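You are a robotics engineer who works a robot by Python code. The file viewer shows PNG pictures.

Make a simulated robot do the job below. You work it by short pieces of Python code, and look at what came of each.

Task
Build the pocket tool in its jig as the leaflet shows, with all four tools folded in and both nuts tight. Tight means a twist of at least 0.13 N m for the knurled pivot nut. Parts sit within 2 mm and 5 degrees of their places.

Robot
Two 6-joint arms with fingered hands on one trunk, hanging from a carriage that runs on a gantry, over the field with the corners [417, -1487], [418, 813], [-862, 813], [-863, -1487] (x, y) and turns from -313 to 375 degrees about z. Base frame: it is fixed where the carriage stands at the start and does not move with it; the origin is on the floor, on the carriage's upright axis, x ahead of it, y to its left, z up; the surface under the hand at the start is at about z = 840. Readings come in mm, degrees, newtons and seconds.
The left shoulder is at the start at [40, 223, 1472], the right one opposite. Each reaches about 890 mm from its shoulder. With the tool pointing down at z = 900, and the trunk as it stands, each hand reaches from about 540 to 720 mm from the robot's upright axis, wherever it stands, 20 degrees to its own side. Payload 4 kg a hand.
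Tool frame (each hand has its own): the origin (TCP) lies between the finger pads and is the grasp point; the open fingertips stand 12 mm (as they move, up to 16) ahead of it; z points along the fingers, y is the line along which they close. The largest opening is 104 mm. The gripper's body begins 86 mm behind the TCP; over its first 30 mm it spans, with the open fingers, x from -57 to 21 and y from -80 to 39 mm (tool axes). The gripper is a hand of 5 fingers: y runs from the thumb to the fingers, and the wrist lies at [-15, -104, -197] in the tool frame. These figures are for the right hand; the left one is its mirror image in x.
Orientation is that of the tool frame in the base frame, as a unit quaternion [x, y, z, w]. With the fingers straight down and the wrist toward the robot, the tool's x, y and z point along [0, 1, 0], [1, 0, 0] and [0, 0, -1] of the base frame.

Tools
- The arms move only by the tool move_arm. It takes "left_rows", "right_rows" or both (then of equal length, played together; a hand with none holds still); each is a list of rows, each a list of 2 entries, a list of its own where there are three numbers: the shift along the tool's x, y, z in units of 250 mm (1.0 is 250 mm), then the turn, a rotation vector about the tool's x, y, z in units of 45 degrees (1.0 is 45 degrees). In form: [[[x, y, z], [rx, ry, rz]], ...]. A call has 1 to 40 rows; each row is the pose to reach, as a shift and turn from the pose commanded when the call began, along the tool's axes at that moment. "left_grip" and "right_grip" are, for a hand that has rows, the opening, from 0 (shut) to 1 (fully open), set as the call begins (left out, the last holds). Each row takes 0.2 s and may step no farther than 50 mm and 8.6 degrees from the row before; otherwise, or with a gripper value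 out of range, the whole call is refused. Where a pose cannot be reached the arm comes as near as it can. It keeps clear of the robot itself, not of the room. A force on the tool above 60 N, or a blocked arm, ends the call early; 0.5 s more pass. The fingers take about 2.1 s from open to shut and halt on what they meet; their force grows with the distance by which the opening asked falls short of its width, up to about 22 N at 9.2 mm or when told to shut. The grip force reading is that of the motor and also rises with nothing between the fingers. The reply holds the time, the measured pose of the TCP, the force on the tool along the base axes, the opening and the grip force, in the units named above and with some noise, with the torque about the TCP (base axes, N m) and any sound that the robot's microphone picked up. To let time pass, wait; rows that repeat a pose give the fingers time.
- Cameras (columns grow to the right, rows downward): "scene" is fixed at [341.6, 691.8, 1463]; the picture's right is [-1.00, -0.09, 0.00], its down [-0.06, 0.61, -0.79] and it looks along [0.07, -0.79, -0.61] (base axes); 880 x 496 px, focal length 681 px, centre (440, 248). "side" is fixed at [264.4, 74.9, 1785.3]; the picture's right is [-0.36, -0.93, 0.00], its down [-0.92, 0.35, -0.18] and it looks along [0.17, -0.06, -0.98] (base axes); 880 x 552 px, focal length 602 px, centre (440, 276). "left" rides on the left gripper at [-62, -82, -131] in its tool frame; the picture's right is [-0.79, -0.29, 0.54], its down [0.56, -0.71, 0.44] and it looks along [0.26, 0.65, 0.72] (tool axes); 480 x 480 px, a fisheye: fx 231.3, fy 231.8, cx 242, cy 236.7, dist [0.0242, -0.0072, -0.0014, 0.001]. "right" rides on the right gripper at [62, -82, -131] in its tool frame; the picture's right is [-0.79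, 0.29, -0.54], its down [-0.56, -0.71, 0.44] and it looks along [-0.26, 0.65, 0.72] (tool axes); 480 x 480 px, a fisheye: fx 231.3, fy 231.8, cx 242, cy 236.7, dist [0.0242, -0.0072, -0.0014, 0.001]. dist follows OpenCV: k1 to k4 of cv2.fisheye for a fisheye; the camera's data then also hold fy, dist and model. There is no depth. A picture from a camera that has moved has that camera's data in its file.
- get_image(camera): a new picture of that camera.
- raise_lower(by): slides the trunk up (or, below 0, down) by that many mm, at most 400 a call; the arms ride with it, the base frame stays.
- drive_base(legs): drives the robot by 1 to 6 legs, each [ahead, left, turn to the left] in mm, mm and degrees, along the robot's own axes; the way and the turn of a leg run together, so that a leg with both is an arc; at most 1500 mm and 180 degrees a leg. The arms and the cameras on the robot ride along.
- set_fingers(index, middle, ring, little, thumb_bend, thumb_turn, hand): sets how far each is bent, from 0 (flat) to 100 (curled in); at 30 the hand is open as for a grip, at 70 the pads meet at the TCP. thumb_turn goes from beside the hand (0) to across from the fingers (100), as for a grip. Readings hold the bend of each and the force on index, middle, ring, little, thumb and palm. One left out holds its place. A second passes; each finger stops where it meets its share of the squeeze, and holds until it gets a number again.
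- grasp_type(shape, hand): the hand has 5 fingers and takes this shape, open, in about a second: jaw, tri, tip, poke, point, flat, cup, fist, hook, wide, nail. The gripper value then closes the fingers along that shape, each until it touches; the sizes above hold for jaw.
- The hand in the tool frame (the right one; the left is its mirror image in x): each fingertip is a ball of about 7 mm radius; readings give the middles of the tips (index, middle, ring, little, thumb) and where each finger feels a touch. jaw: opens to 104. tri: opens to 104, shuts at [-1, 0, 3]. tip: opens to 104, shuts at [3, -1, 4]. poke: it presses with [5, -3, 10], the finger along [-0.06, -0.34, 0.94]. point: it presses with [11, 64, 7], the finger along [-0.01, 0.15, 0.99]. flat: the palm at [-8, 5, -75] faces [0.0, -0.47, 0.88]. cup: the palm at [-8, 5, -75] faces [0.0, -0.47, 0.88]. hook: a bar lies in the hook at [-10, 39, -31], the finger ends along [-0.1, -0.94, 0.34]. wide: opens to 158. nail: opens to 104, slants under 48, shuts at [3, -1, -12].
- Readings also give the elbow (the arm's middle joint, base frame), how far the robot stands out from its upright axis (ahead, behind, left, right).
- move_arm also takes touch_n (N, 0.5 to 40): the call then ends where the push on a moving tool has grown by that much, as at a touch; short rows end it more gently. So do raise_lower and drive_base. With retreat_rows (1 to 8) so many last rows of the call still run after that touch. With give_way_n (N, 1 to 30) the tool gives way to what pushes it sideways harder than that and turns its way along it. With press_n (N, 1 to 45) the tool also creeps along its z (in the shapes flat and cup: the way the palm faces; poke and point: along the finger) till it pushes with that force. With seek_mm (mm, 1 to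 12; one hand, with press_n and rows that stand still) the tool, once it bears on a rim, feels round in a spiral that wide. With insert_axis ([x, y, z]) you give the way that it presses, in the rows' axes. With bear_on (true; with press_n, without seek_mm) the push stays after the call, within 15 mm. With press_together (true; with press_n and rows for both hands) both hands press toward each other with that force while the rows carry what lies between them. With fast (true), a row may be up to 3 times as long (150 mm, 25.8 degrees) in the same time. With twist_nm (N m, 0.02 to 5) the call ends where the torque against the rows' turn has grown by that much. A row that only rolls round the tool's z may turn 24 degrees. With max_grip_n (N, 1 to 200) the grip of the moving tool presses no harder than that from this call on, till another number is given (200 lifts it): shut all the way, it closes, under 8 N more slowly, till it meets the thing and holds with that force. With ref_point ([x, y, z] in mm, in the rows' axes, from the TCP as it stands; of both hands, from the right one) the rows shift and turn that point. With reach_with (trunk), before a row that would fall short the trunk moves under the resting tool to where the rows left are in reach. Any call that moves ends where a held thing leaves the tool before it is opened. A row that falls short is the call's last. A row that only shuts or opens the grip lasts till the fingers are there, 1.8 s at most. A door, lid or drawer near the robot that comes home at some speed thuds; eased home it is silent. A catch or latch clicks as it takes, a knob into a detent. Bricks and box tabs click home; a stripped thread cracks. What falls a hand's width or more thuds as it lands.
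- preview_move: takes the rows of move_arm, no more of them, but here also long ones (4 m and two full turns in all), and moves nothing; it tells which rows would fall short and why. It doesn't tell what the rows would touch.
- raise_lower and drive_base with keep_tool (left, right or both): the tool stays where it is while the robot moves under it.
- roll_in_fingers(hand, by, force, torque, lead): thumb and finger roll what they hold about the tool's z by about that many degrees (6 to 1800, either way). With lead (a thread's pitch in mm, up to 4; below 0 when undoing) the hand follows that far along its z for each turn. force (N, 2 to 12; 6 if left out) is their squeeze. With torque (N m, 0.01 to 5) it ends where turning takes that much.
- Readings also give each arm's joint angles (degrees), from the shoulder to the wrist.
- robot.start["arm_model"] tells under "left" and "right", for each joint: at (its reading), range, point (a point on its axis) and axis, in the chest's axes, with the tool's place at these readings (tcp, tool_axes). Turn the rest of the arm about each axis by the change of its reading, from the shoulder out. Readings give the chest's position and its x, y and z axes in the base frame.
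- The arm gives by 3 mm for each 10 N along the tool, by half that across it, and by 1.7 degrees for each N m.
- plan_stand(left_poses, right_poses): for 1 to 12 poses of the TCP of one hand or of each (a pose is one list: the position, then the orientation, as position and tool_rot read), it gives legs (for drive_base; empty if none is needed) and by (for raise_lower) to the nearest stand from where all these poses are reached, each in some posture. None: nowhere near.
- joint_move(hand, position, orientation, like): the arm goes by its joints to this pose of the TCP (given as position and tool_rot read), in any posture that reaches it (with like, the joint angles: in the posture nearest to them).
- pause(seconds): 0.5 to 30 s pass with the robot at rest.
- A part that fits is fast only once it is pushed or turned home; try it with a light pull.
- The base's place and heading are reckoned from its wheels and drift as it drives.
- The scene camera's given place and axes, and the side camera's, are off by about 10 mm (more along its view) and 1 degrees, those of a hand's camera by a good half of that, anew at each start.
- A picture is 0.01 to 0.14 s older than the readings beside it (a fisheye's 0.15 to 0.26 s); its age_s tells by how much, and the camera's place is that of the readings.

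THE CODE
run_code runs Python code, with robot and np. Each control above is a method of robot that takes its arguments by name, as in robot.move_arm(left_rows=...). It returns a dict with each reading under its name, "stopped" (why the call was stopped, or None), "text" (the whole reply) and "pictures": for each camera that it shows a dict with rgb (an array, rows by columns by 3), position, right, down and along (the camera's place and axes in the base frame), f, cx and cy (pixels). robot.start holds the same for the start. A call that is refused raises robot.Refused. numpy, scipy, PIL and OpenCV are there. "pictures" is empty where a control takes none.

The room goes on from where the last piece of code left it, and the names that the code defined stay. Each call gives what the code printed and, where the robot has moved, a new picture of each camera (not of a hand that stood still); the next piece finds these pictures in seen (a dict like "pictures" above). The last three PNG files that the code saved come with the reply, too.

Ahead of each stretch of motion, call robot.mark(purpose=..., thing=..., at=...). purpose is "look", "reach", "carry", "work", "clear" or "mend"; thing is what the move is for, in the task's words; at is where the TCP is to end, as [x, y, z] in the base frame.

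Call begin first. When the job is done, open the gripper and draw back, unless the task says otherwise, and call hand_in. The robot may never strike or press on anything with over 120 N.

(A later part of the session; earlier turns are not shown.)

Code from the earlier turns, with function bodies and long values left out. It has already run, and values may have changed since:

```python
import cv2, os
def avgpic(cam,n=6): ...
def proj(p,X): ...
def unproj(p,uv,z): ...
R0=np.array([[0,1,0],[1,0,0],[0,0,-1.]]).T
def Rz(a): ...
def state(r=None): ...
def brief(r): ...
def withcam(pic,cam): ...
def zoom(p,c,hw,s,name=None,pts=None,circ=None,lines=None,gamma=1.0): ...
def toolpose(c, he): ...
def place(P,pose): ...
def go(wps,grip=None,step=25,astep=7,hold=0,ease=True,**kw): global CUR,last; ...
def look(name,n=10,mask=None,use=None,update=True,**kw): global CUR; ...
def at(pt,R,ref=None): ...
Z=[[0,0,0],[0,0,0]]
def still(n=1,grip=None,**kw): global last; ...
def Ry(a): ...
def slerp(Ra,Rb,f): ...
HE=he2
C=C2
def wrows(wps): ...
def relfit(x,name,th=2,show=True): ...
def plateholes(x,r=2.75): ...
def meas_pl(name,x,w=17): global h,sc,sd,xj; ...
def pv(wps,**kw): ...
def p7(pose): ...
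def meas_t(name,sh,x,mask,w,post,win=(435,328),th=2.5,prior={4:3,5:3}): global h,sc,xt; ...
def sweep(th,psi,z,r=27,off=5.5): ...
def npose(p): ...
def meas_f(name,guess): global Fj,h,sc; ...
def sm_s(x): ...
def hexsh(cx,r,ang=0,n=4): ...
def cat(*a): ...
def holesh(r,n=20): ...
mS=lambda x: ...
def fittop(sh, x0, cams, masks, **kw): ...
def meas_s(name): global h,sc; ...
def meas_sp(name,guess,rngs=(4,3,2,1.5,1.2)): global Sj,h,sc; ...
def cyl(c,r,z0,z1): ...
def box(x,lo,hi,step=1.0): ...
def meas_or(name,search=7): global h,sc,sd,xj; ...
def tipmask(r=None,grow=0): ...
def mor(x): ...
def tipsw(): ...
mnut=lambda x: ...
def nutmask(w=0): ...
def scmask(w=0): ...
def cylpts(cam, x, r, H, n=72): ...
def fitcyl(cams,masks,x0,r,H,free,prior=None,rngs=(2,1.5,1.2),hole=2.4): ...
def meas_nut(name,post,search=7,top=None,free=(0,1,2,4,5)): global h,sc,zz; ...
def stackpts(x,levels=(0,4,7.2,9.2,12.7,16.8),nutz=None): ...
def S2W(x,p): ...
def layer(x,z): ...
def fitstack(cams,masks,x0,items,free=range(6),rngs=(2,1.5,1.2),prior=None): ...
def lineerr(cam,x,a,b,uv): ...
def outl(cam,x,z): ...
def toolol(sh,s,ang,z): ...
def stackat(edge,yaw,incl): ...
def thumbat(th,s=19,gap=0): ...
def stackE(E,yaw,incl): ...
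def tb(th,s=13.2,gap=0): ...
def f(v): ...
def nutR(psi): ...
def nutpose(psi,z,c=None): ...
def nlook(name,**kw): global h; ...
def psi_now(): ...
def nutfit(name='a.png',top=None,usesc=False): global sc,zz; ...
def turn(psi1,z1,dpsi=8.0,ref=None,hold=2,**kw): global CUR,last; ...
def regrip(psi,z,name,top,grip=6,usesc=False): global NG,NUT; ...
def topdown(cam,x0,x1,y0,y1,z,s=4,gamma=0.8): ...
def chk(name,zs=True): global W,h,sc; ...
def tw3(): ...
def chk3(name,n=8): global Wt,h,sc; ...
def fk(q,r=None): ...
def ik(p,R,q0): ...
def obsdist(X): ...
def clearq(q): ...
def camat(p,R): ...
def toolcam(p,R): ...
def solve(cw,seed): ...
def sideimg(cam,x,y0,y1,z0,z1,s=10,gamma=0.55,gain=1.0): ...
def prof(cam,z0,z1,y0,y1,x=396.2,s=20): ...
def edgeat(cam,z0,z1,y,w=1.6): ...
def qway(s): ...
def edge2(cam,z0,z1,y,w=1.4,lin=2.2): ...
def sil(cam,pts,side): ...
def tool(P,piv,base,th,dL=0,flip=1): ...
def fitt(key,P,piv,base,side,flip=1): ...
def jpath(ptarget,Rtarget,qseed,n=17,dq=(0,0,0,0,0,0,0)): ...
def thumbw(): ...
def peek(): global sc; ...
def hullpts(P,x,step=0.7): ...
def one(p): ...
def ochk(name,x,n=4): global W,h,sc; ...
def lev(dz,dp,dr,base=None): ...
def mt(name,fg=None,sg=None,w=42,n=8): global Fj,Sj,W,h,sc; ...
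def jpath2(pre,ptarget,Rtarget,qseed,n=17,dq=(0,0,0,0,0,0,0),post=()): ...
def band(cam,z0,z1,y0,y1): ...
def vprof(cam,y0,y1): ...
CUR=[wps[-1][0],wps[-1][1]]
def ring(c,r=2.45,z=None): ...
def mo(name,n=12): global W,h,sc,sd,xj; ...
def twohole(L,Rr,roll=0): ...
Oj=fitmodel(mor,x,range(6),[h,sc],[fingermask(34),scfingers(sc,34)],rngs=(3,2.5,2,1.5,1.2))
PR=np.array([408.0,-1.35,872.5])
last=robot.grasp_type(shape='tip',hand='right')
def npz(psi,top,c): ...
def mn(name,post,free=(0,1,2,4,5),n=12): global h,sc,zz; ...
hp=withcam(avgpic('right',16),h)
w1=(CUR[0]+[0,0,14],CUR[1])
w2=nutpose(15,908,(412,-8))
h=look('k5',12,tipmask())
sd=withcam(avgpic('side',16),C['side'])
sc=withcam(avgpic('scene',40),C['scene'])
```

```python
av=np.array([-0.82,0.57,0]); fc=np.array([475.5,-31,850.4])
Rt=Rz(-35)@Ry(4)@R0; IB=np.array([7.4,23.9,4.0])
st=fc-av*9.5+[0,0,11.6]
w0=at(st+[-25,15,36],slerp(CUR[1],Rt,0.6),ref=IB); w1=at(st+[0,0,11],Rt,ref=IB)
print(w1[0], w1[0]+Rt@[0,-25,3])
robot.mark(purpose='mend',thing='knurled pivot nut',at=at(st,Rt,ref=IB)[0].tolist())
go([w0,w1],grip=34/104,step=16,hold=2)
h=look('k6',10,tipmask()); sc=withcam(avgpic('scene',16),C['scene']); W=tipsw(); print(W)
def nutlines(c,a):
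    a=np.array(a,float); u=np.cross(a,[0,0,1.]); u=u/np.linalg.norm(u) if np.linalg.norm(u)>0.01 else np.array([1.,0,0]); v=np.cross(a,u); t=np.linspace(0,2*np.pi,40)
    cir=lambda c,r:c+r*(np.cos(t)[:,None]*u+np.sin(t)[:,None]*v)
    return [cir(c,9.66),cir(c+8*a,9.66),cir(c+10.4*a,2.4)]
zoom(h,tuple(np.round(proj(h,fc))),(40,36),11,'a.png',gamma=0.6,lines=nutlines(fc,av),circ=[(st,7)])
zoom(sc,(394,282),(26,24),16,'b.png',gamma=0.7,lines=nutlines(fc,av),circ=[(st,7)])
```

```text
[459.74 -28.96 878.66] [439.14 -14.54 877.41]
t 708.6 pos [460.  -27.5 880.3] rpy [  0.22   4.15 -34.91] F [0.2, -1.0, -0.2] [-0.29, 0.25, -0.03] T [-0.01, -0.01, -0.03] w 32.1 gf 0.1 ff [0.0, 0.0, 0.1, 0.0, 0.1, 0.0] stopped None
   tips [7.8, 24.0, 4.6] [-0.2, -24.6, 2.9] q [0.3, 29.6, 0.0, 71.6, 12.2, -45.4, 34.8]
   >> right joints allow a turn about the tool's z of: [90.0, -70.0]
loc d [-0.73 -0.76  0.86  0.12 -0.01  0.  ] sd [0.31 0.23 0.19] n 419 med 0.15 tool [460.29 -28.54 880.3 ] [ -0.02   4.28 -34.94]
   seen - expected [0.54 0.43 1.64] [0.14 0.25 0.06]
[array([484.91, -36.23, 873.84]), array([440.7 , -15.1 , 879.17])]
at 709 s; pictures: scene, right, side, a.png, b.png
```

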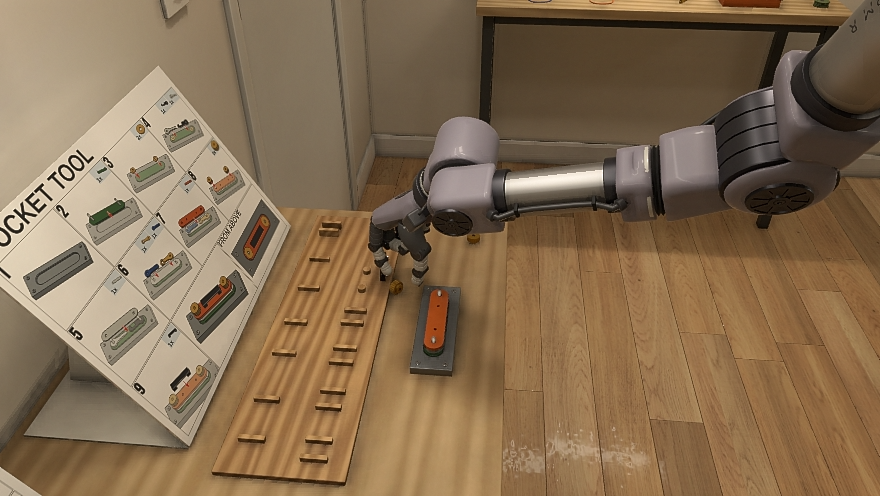

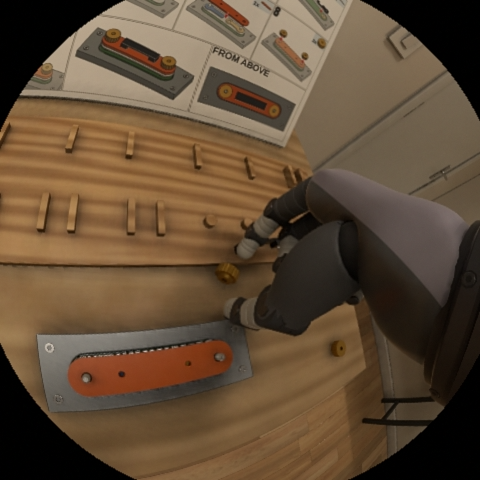

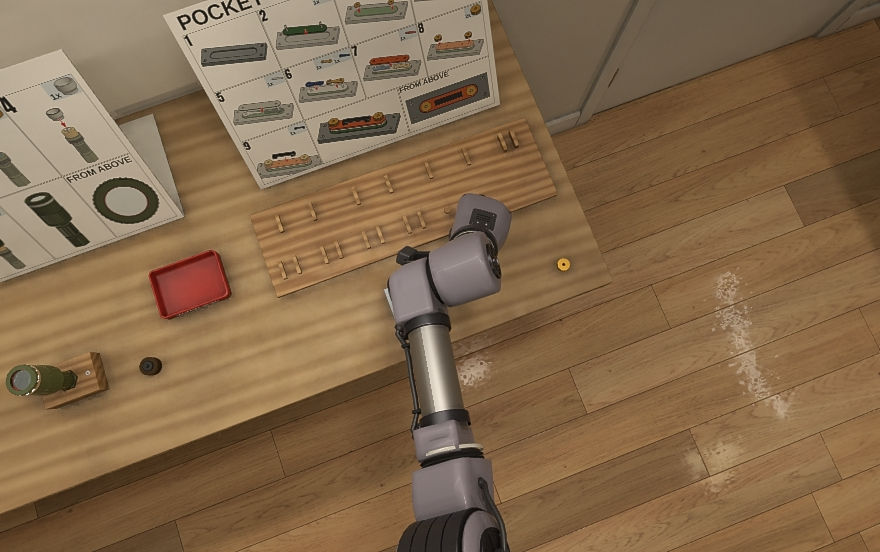

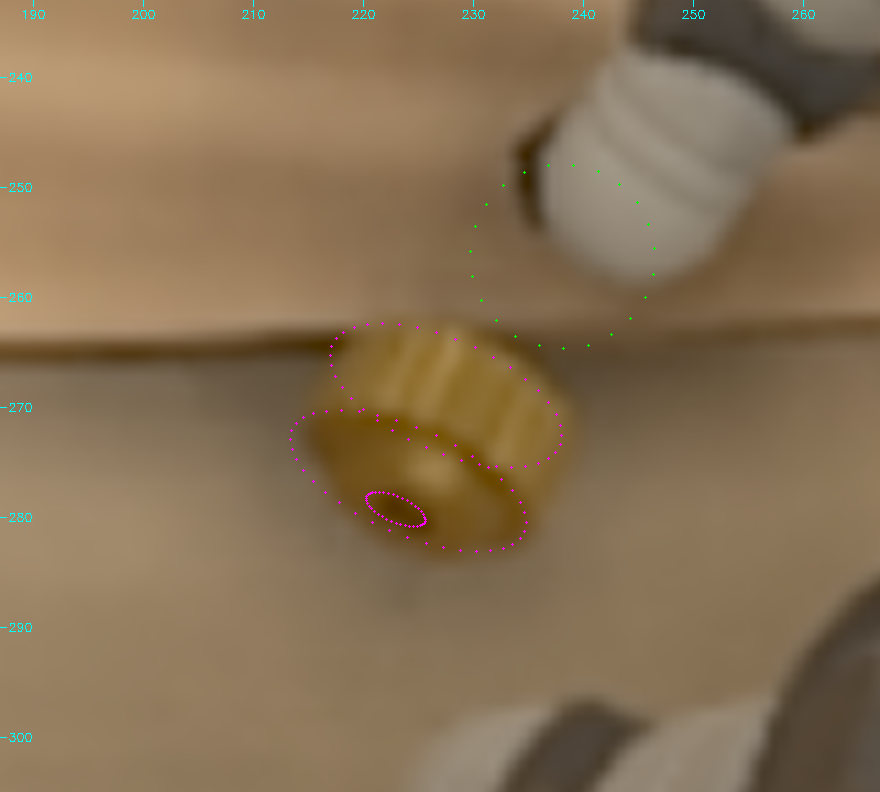

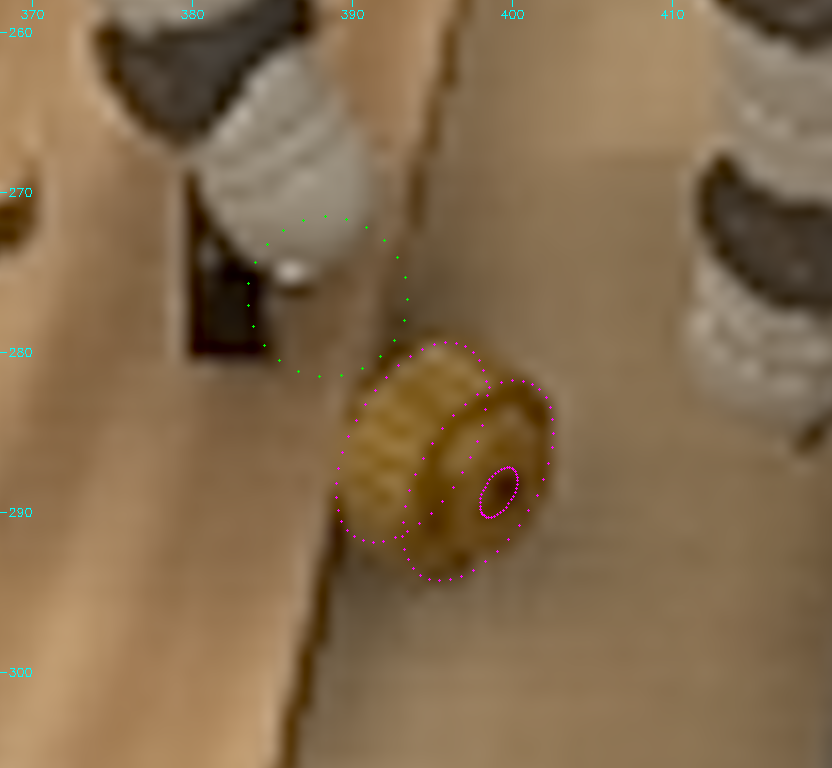

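```python
fc=np.array([475.3,-31.7,850.4]); IB=np.array(last['right_fingertips'][0])+[0,1,0]
st=fc-av*9.0+[0,0,11.3]
go([at(st,Rt,ref=IB),at(st+av*13.5+[0,0,-0.3],Rt,ref=IB)],step=3.5,hold=2,touch_n=3)
h=look('k7',10,tipmask()); sc=withcam(avgpic('scene',16),C['scene']); W=tipsw(); print(W)
zoom(h,tuple(np.round(proj(h,fc+av*10))),(45,40),10,'a.png',gamma=0.6)
zoom(sc,(402,286),(28,26),15,'b.png',gamma=0.7)
```

```text
t 711.0 pos [445.3 -20.2 865.8] rpy [  0.05   3.59 -35.18] F [0.1, -0.2, -0.1] [0.17, -0.41, -0.19] T [0.01, 0.01, -0.01] w 32.1 gf 0.0 ff [0.0, 0.1, 0.1, 0.1, 0.1, 0.0] stopped None
   tips [7.8, 24.0, 4.6] [-0.2, -24.6, 2.9] q [-2.2, 28.6, 0.0, 72.1, 9.9, -43.3, 36.9]
   >> right joints allow a turn about the tool's z of: [100.0, -70.0]
loc d [-0.19 -0.48 -0.4  -0.04 -0.13 -0.04] sd [0.28 0.22 0.16] n 375 med 0.17 tool [445.66 -21.64 867.53] [ -0.1    3.58 -35.21]
   seen - expected [-1.31 -0.23 -0.2 ] [-0.33 -0.28 -0.2 ]
[array([470.31, -29.49, 861.37]), array([426.15,  -8.12, 866.11])]
at 711 s; pictures: scene, right, side, a.png, b.png
```

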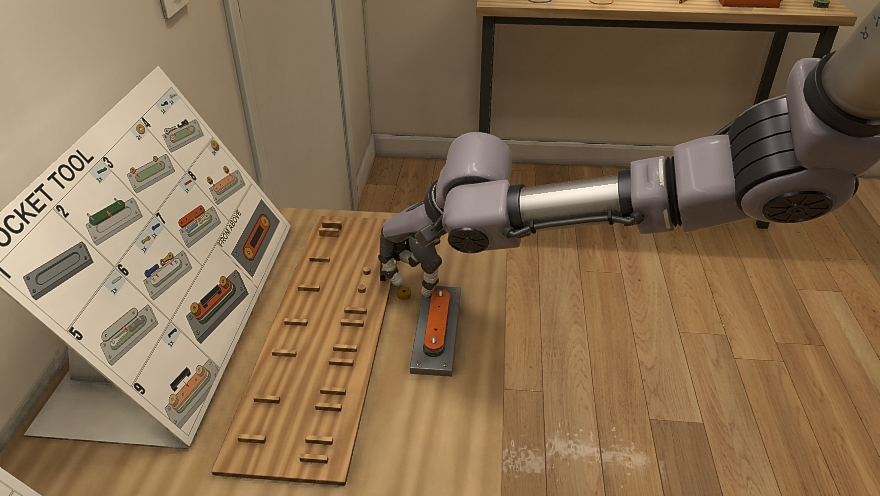

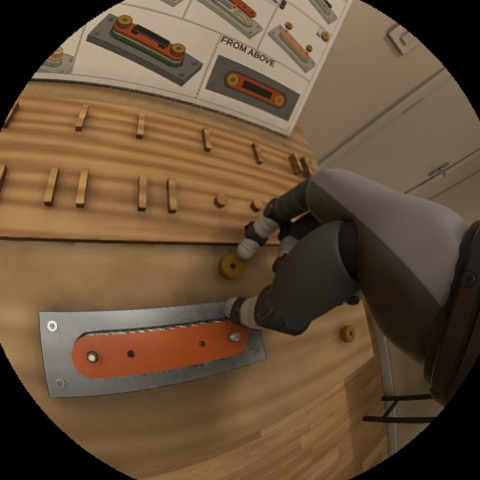

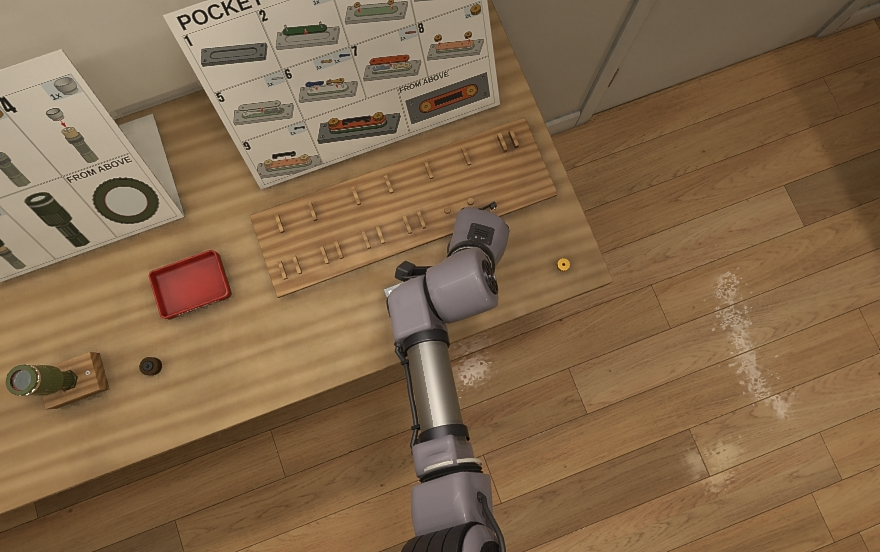

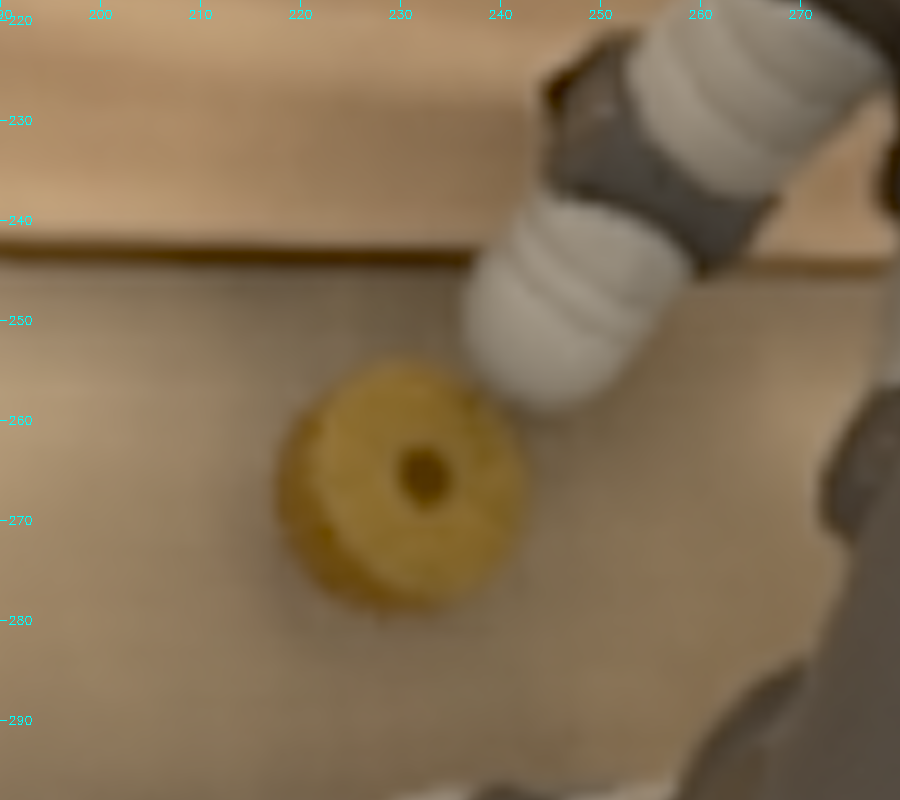

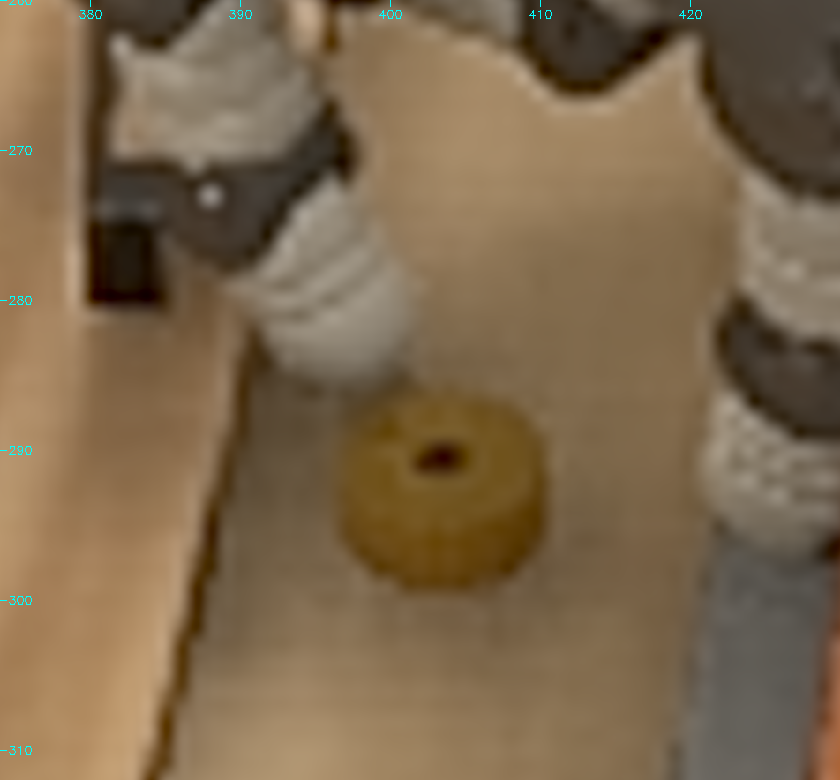

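```python
zz,L=fitcyl([h,sc],[tipmask(),scmask()],np.r_[460.5,-21,851.1,0,0,0],9.66,7.97,[0,1,2],hole=2.47,rngs=(3,2.5,2,1.5,1.2)); NUT=zz[:3].copy()
TC=np.array([-1.0,0.0,3.5])
def tpose(psi,z,c,ref=None): return at([c[0],c[1],z],nutR(psi),ref=TC if ref is None else ref)
w1=(CUR[0]+[3,-1,12],CUR[1]); w2=tpose(-90,878,NUT)
robot.mark(purpose='mend',thing='knurled pivot nut',at=tpose(-90,849.5,NUT)[0].tolist())
go([w1,w2],step=12,astep=8)
last=robot.grasp_type(shape='tri',hand='right'); brief(last)
go([tpose(-90,864,NUT)],grip=31/104,step=2.4,hold=2)
print(last['right_fingertips'])
h=look('k8',10,tipmask(grow=20)); sc=withcam(avgpic('scene',12),C['scene']); Wt=tw3(); print(Wt-NUT)
zoom(h,(240,275),(55,50),8,'a.png',gamma=0.6,circ=[(Wt[0],7),(Wt[1],7),(Wt[2],8)],lines=nutlines(NUT,[0,0,-1]))
zoom(sc,tuple(np.round(proj(sc,NUT+[0,0,6]))),(32,30),13,'b.png',gamma=0.7,circ=[(Wt[0],7),(Wt[1],7),(Wt[2],8)],lines=nutlines(NUT,[0,0,-1]))
```

```text
cyl [460.62 -22.01 850.18   0.     0.     0.     9.66   7.97   2.47] sd [0.07 0.17 0.23] [(108, 0.1), (123, 0.17)]
t 713.3 pos [461.8 -20.7 880.5] rpy [  0.23  -2.75 -89.89] F [0.1, 1.1, 0.4]  T [-0.01, -0.03, 0.01] w 32.0 gf 0.1 ff [0.0, 0.0, 0.0, 0.0, 0.0, 0.1] stopped None
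   tips [7.8, 24.0, 4.6] [-0.2, -24.6, 2.9] q [11.5, 17.6, 0.0, 58.7, -24.2, -69.5, 94.6]
   >> right joints allow a turn about the tool's z of: [50.0, -140.0]
t 714.2 pos [462.  -20.5 880.2] rpy [  0.11  -2.86 -89.77] F [-0.7, 0.3, 0.0]  T [0.02, -0.01, 0.01] w 94.4 gf 0.1 ff [0.1, 0.0, 0.1, 0.1, 0.0, 0.0] stopped None
   tips [11.0, 54.7, 4.3] [-0.3, -58.3, 2.0] q [11.6, 17.5, 0.0, 58.6, -24.3, -69.4, 94.5]
t 716.3 pos [464.  -20.6 866.5] rpy [  0.11  -2.86 -89.77] F [0.7, -0.3, -0.7] [-0.12, -0.21, -0.13] T [0.0, -0.03, -0.02] w 31.7 gf 0.0 ff [0.0, 0.0, 0.0, 0.1, 0.1, 0.0] stopped None
   tips [6.5, 21.8, 4.3] [0.0, -22.9, 3.5] q [12.8, 17.0, 0.0, 54.4, -25.4, -66.7, 95.9]
   >> right joints allow a turn about the tool's z of: [40.0, -140.0]
[[6.5, 21.8, 4.3], [-10.4, 22.0, 4.3], [-25.3, -6.6, -54.8], [-41.8, -10.6, -61.6], [0.0, -22.9, 3.5]]
loc d [ 0.1   0.74  1.96 -0.22  0.31 -0.09] sd [0.36 0.69 0.63] n 349 med 0.23 tool [462.66 -21.82 865.07] [  0.36  -2.82 -89.72]
   seen - expected [ 1.05  0.01 -2.43] [ 0.18 -0.36  0.3 ]
[[  8.69 -22.76  11.75]
 [ -8.21 -23.05  11.66]
 [  1.96  21.9   10.31]]
at 716 s; pictures: scene, right, side, a.png, b.png
```

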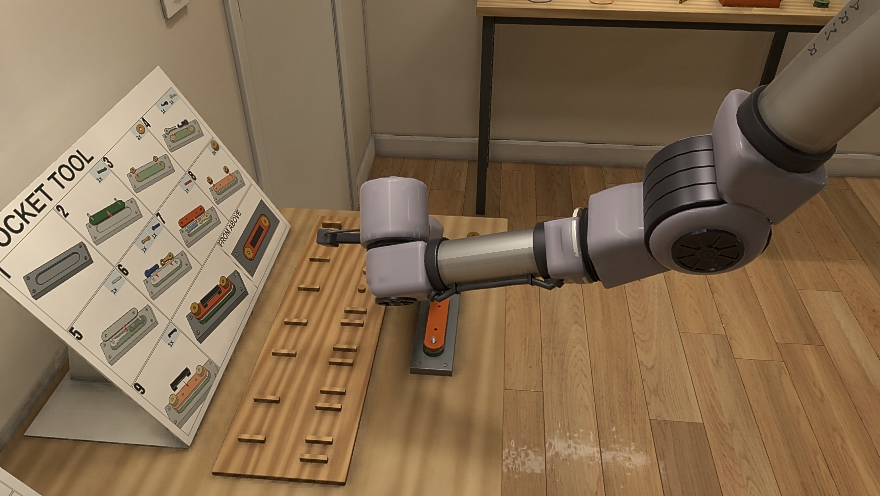

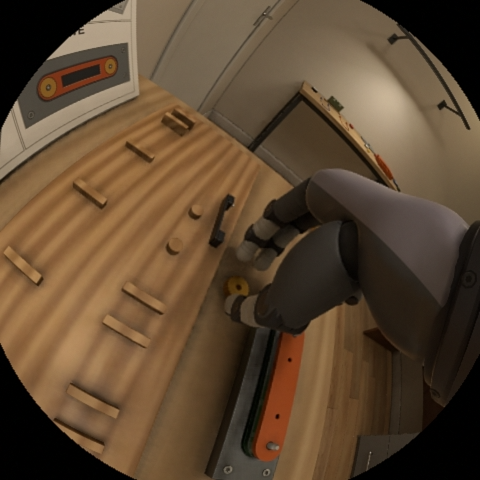

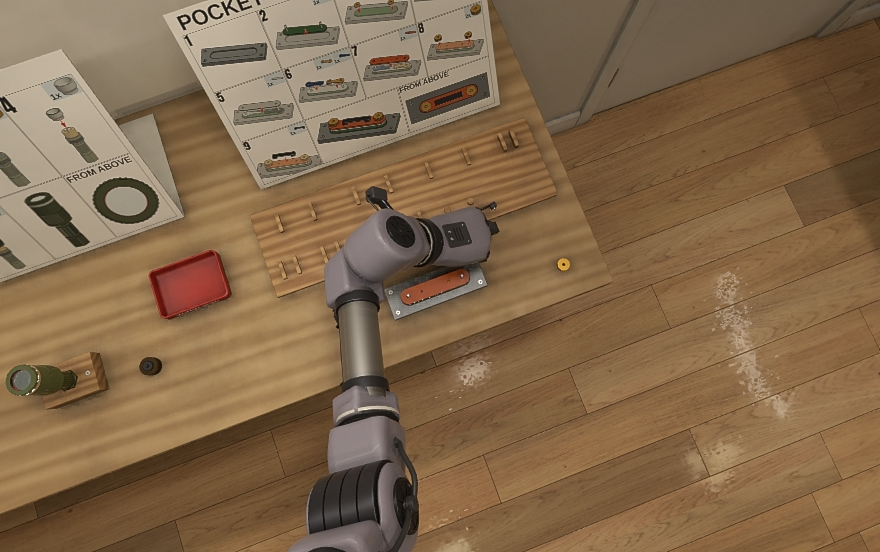

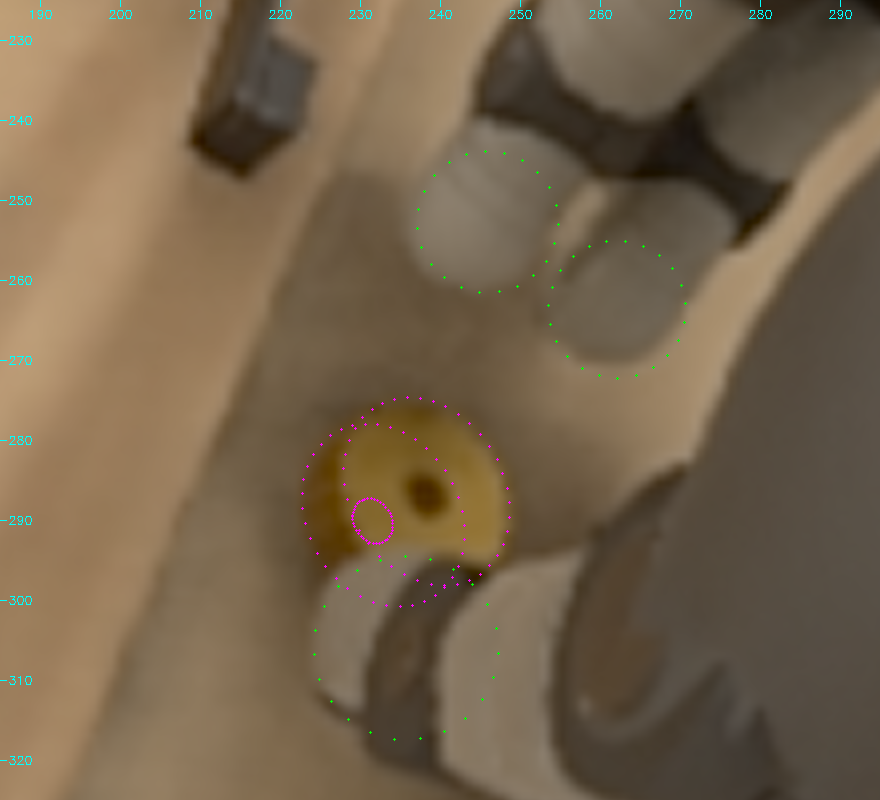

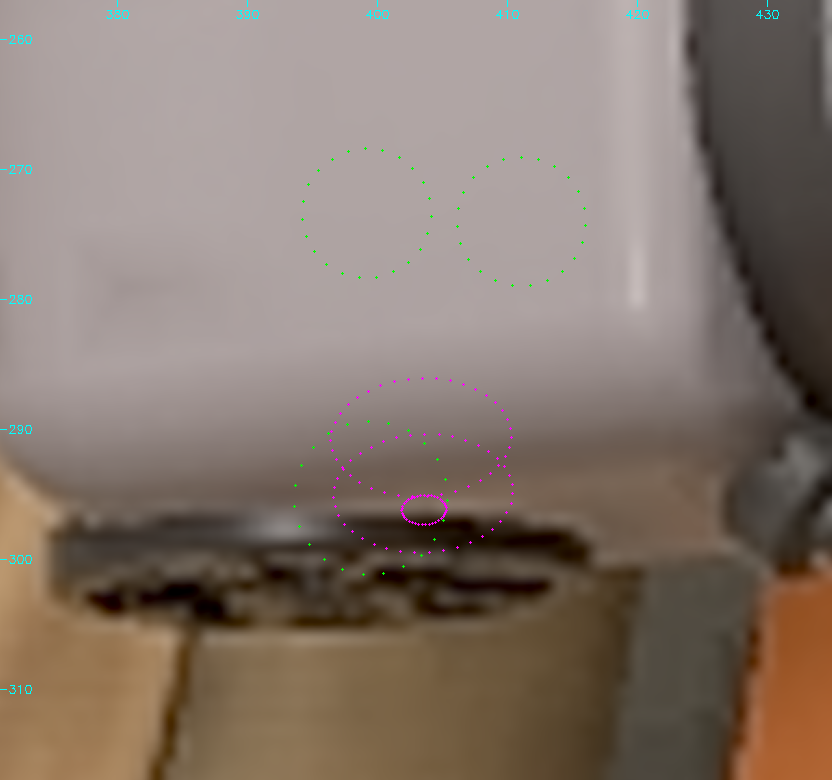

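```python
def trimask():
    m=np.zeros((480,480),np.uint8); cam=C['o3']; tp,tR=toolpose(cam,HE)
    T=np.array(last['right_fingertips'])+[0,1,0]
    U=lambda t:tuple(np.round(proj(cam,tp+tR@np.array(t))).astype(int).tolist())
    for k in (0,1): cv2.line(m,U(T[k]+[0,1.0,0]),U(T[k]+[3,14,-20]),1,19)
    cv2.line(m,U(T[4]),U(T[4]+[0,-10,-18]),1,25); cv2.line(m,U(T[4]+[0,-8,-14]),U(T[4]+[0,-20,-36]),1,30)
    return m>0
def tlook(name,n=10):
    global h
    nm=np.zeros((480,480),np.uint8); cv2.circle(nm,(243,280),20,1,-1)
    big=cv2.dilate(trimask().astype(np.uint8),np.ones((9,9),np.uint8))>0
    h=look(name,n,tipmask()|big|(nm>0)); return h
def tfit(top,usesc=False,free=None,c=None):
    global zz,sc,Wt
    cams=[h]; masks=[trimask()]
    if usesc:
        sc=withcam(avgpic('scene',12),C['scene']); m=np.zeros((496,880),np.uint8); T=lambda t:tuple(np.round(proj(sc,CUR[0]+CUR[1]@np.array(t))).astype(int).tolist())
        Tp=np.array(last['right_fingertips'])+[0,1,0]
        for k in (0,1): cv2.line(m,T(Tp[k]),T(Tp[k]+[3,12,-20]),1,11)
        cv2.line(m,T(Tp[4]),T(Tp[4]+[0,-12,-20]),1,12); cams.append(sc); masks.append(m>0)
    c=NUT if c is None else c
    zz,L=fitcyl(cams,masks,np.r_[c[:2],top,0,0,0],9.66,7.97,free or ([0,1,2] if usesc else [0,1]),hole=2.47,rngs=(2.5,2,1.5,1.2))
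    Wt=tw3(); print('   tips-nut',np.round(Wt-zz[:3],1).tolist(),'nut in tool',CUR[1].T@(zz[:3]-CUR[0]))
    zoom(h,(243,278),(40,36),10,'a.png',gamma=0.6,lines=[L[0]],circ=[(Wt[0],7),(Wt[1],7),(Wt[2],8)])
    if usesc: zoom(sc,tuple(np.round(proj(sc,zz[:3]))),(26,22),15,'b.png',gamma=0.7,lines=[L[1]])
tfit(850.9); NUT=zz[:3].copy()
TC=np.array([-1.7,1.6,3.9])
go([tpose(-90,855,NUT),tpose(-90,848.3,NUT)],step=3.5,hold=2,touch_n=2)
tlook('k9'); tfit(850.9)
```

```text
cyl [460.93 -20.83 850.9    0.     0.     0.     9.66   7.97   2.47] sd [0.06 0.08] [(92, 0.16)]
   tips-nut [[8.4, -23.9, 11.0], [-8.5, -24.2, 10.9], [1.7, 20.7, 9.6]] nut in tool [-1.82 -1.7  14.09]
t 717.8 pos [463.5 -18.4 854.3] rpy [ -0.34  -2.98 -90.22] F [0.2, -0.3, -0.3] [0.39, -0.56, -0.1] T [-0.01, 0.02, 0.01] w 32.1 gf 0.1 ff [0.0, 0.0, 0.0, 0.0, 0.0, 0.1] stopped None
   tips [6.5, 21.8, 4.3] [-0.1, -24.0, 3.8] q [14.4, 16.2, 0.0, 49.7, -27.0, -64.6, 97.6]
   >> right joints allow a turn about the tool's z of: [30.0, -130.0]
loc d [-1.14  0.94 -0.16  0.03 -0.07  0.09] sd [0.56 1.36 1.33] n 266 med 0.31 tool [463.12 -17.73 853.43] [ -0.49  -2.79 -90.25]
   seen - expected [0.49 1.29 1.32] [ 0.21  0.49 -0.27]
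cyl [460.67 -19.78 850.9    0.     0.     0.     9.66   7.97   2.47] sd [0.06 0.06] [(117, 0.14)]
   tips-nut [[8.8, -21.0, -0.7], [-8.1, -21.1, -0.6], [2.4, 24.8, -2.4]] nut in tool [-2.42  1.93  2.64]
at 718 s; pictures: scene, right, side, a.png
```

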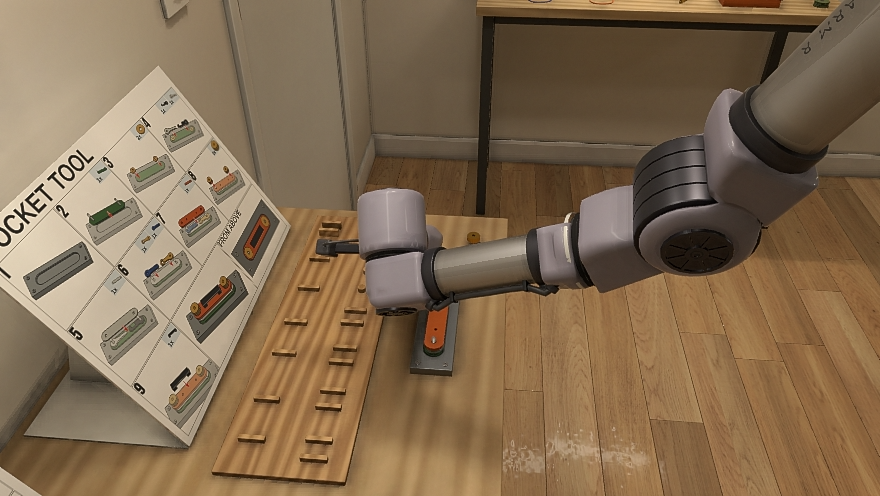

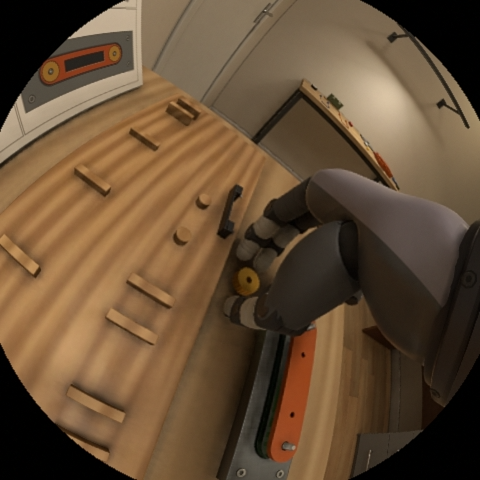

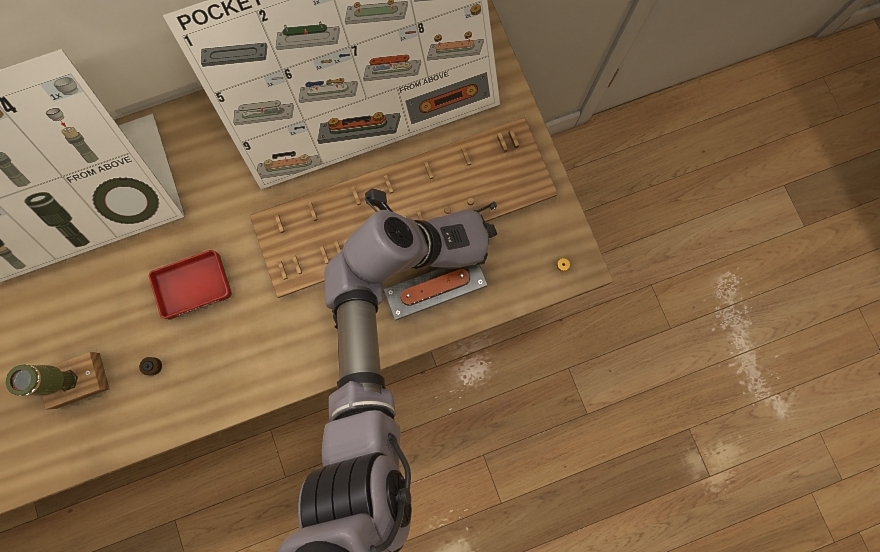

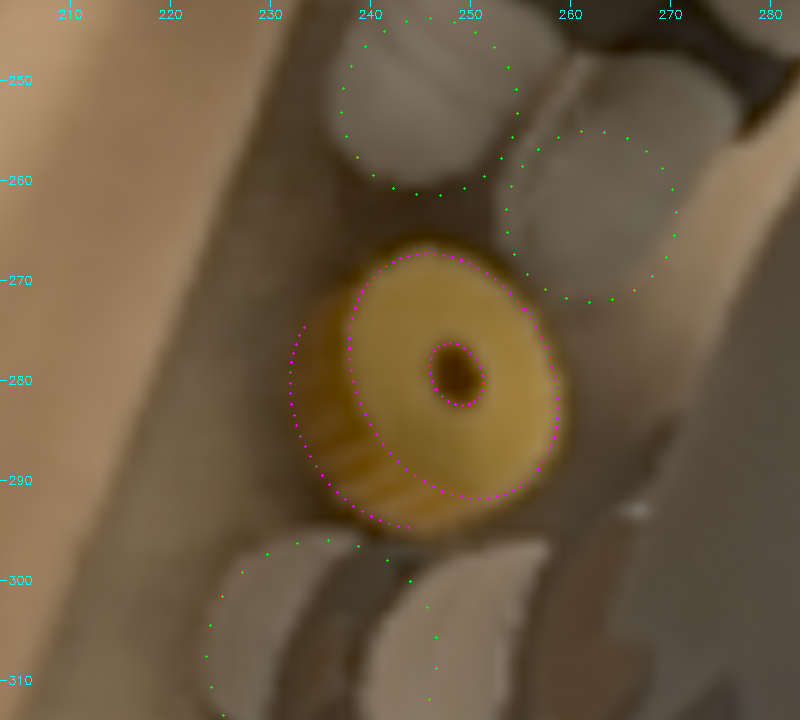

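```python
last=robot.move_arm(right_rows=[Z]*3,press_n=2); brief(last)
still(5,grip=0.0,max_grip_n=7,press_n=2); print(last['right_fingertips'])
tlook('k10'); tfit(850.9)
```

```text
t 718.9 pos [463.9 -18.8 854. ] rpy [ -0.34  -2.86 -90.22] F [-1.1, 0.9, 3.9] [-0.52, 0.08, 2.09] T [0.12, -0.02, 0.01] w 28.9 gf 0.0 ff [0.1, 0.1, 0.1, 0.1, 3.7, 0.0] stopped None
   tips [6.5, 21.8, 4.3] [0.1, -23.7, 3.0] q [14.5, 16.2, 0.0, 49.5, -26.9, -64.4, 97.6]
   >> right joints allow a turn about the tool's z of: [30.0, -130.0]
t 721.4 pos [463.6 -19.2 853.2] rpy [ -0.34  -2.98 -90.34] F [-0.3, 0.2, 1.9] [-0.1, 0.22, 2.02] T [0.04, -0.01, 0.03] w 13.1 gf 6.3 ff [2.9, 4.1, 0.1, 0.0, 7.7, 0.1] stopped None
   tips [7.1, 12.5, 4.6] [-0.1, -14.0, 2.8] q [14.5, 16.1, 0.0, 49.3, -27.1, -64.3, 97.7]
   >> right joints allow a turn about the tool's z of: [30.0, -130.0]
   touch [[3.3, 9.5, 3.7], [-7.0, 8.5, 4.7], None, None, [1.0, -9.9, 4.9]]
[[7.1, 12.5, 4.6], [-9.7, 13.0, 4.3], [-26.4, -5.2, -66.2], [-43.2, -8.5, -70.7], [-0.1, -14.0, 2.8]]
loc d [-2.23  4.36  1.74  0.02  0.26  0.07] sd [0.33 0.77 0.74] n 286 med 0.22 tool [461.57 -15.18 847.8 ] [ -0.25  -2.68 -90.2 ]
   seen - expected [-1.54  2.55 -5.63] [ 0.1  -0.24  0.06]
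cyl [459.37 -20.53 850.9    0.     0.     0.     9.66   7.97   2.47] sd [0.13 0.14] [(39, 0.43)]
   tips-nut [[9.2, -8.4, -7.1], [-7.6, -8.8, -6.7], [2.1, 18.2, -6.5]] nut in tool [-2.19  5.49 -2.84]
at 721 s; pictures: scene, right, side, a.png
```

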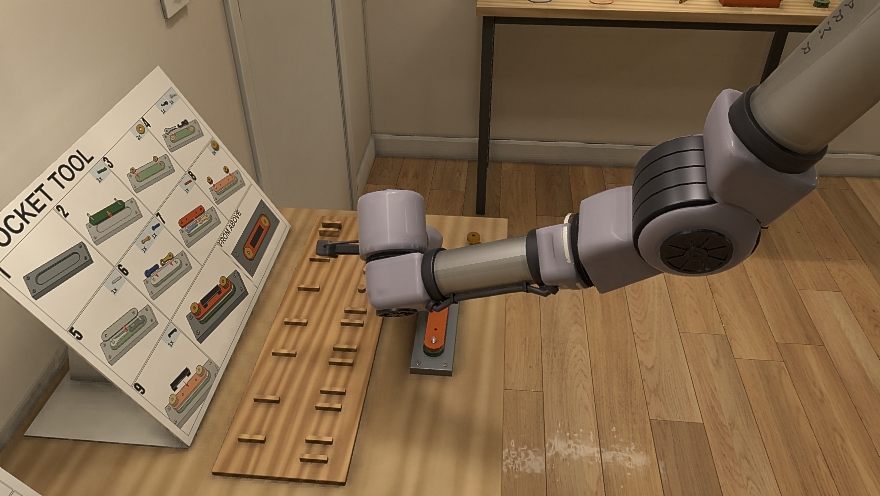

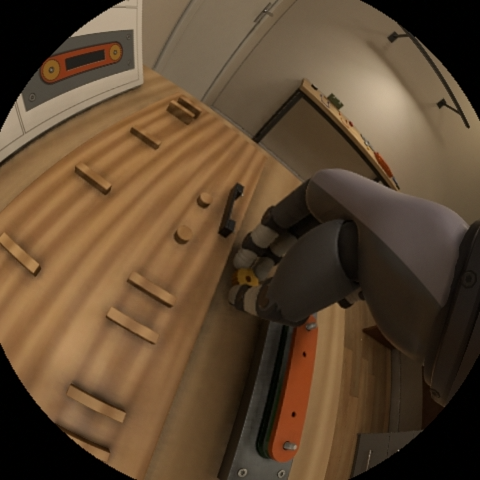

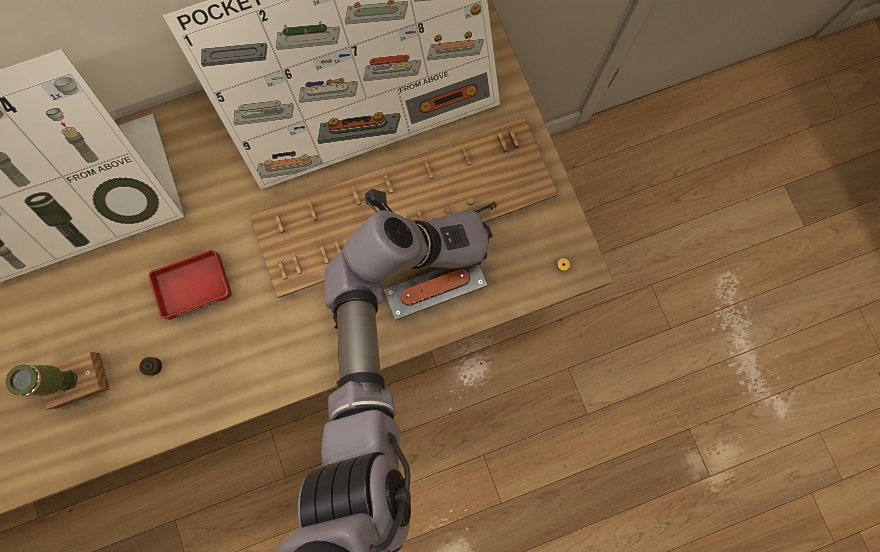

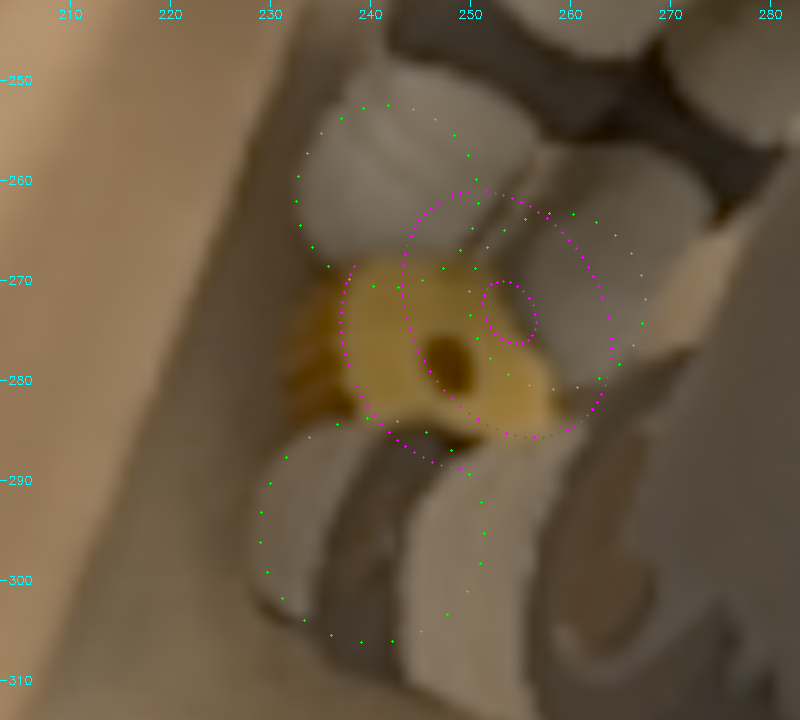

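```python
pm,Rm=state(); CUR=[pm+[-0.8,-0.3,-0.9],Rm]
hh_=toolcam(*CUR); hh_['rgb']=h['rgb']; hh_['f32']=h.get('f32'); h=hh_
tfit(850.9,c=CUR[0]+CUR[1]@[-1.5,1.7,1.4]); NTOP=CUR[1].T@(zz[:3]-CUR[0]); print(NTOP)
PR=np.array([408.45,-1.6,872.5])
w1=npz(-90,862,zz); w2=npz(-75,886,(452,-18)); w3=npz(-20,892,(418,-5)); w4=npz(0,887,PR)
robot.mark(purpose='carry',thing='knurled pivot nut',at=w4[0].tolist())
go([w1,w2,w3,w4],step=14,astep=8,hold=2); print(last['right_fingertips'])
tlook('k11'); c=CUR[0]+CUR[1]@NTOP; print('expected',c); tfit(c[2],usesc=True,c=c,free=[0,1,2,4,5])
```

```text
cyl [461.73 -21.12 850.9    0.     0.     0.     9.66   7.97   2.47] sd [0.06 0.1 ] [(55, 0.11)]
   tips-nut [[8.1, -12.1, -2.5], [-8.7, -12.5, -2.1], [1.0, 14.5, -2.1]] nut in tool [-1.05  1.55  1.49]
[-1.05  1.55  1.49]
t 724.8 pos [405.6   0.8 888.2] rpy [ 0.16 -3.24  0.08] F [0.0, -0.4, -0.3] [-0.07, 0.4, -0.22] T [-0.01, 0.01, 0.0] w 11.1 gf 4.7 ff [2.2, 3.3, 0.0, 0.1, 4.5, 0.0] stopped None
   tips [7.1, 12.5, 4.6] [-0.3, -14.2, 2.8] q [-17.7, 40.5, 0.0, 86.4, 45.5, -29.5, -6.0]
   >> right joints allow a turn about the tool's z of: [200.0, -100.0]
[[7.1, 12.5, 4.6], [-9.7, 13.0, 4.3], [-27.3, -5.0, -65.5], [-42.6, -7.4, -69.4], [-0.3, -14.2, 2.8]]
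loc d [-0.12 -0.08  0.85 -0.02 -0.02  0.14] sd [0.44 0.29 0.29] n 434 med 0.11 tool [406.21  -0.65 889.35] [-0.13 -3.09  0.15]
   seen - expected [-0.62 -0.1   0.94] [-0.13 -0.09  0.14]
expected [407.84  -1.7  887.94]
cyl [408.17  -2.18 886.54   0.    -0.08   0.92   9.66   7.97   2.47] sd [0.15 0.16 0.2  1.79 0.81] [(49, 0.21), (78, 0.19)]
   tips-nut [[11.7, 8.7, -1.1], [12.3, -8.1, -0.7], [-15.0, 1.2, -0.7]] nut in tool [-1.53  1.81  2.91]
at 725 s; pictures: scene, right, side, a.png, b.png
```

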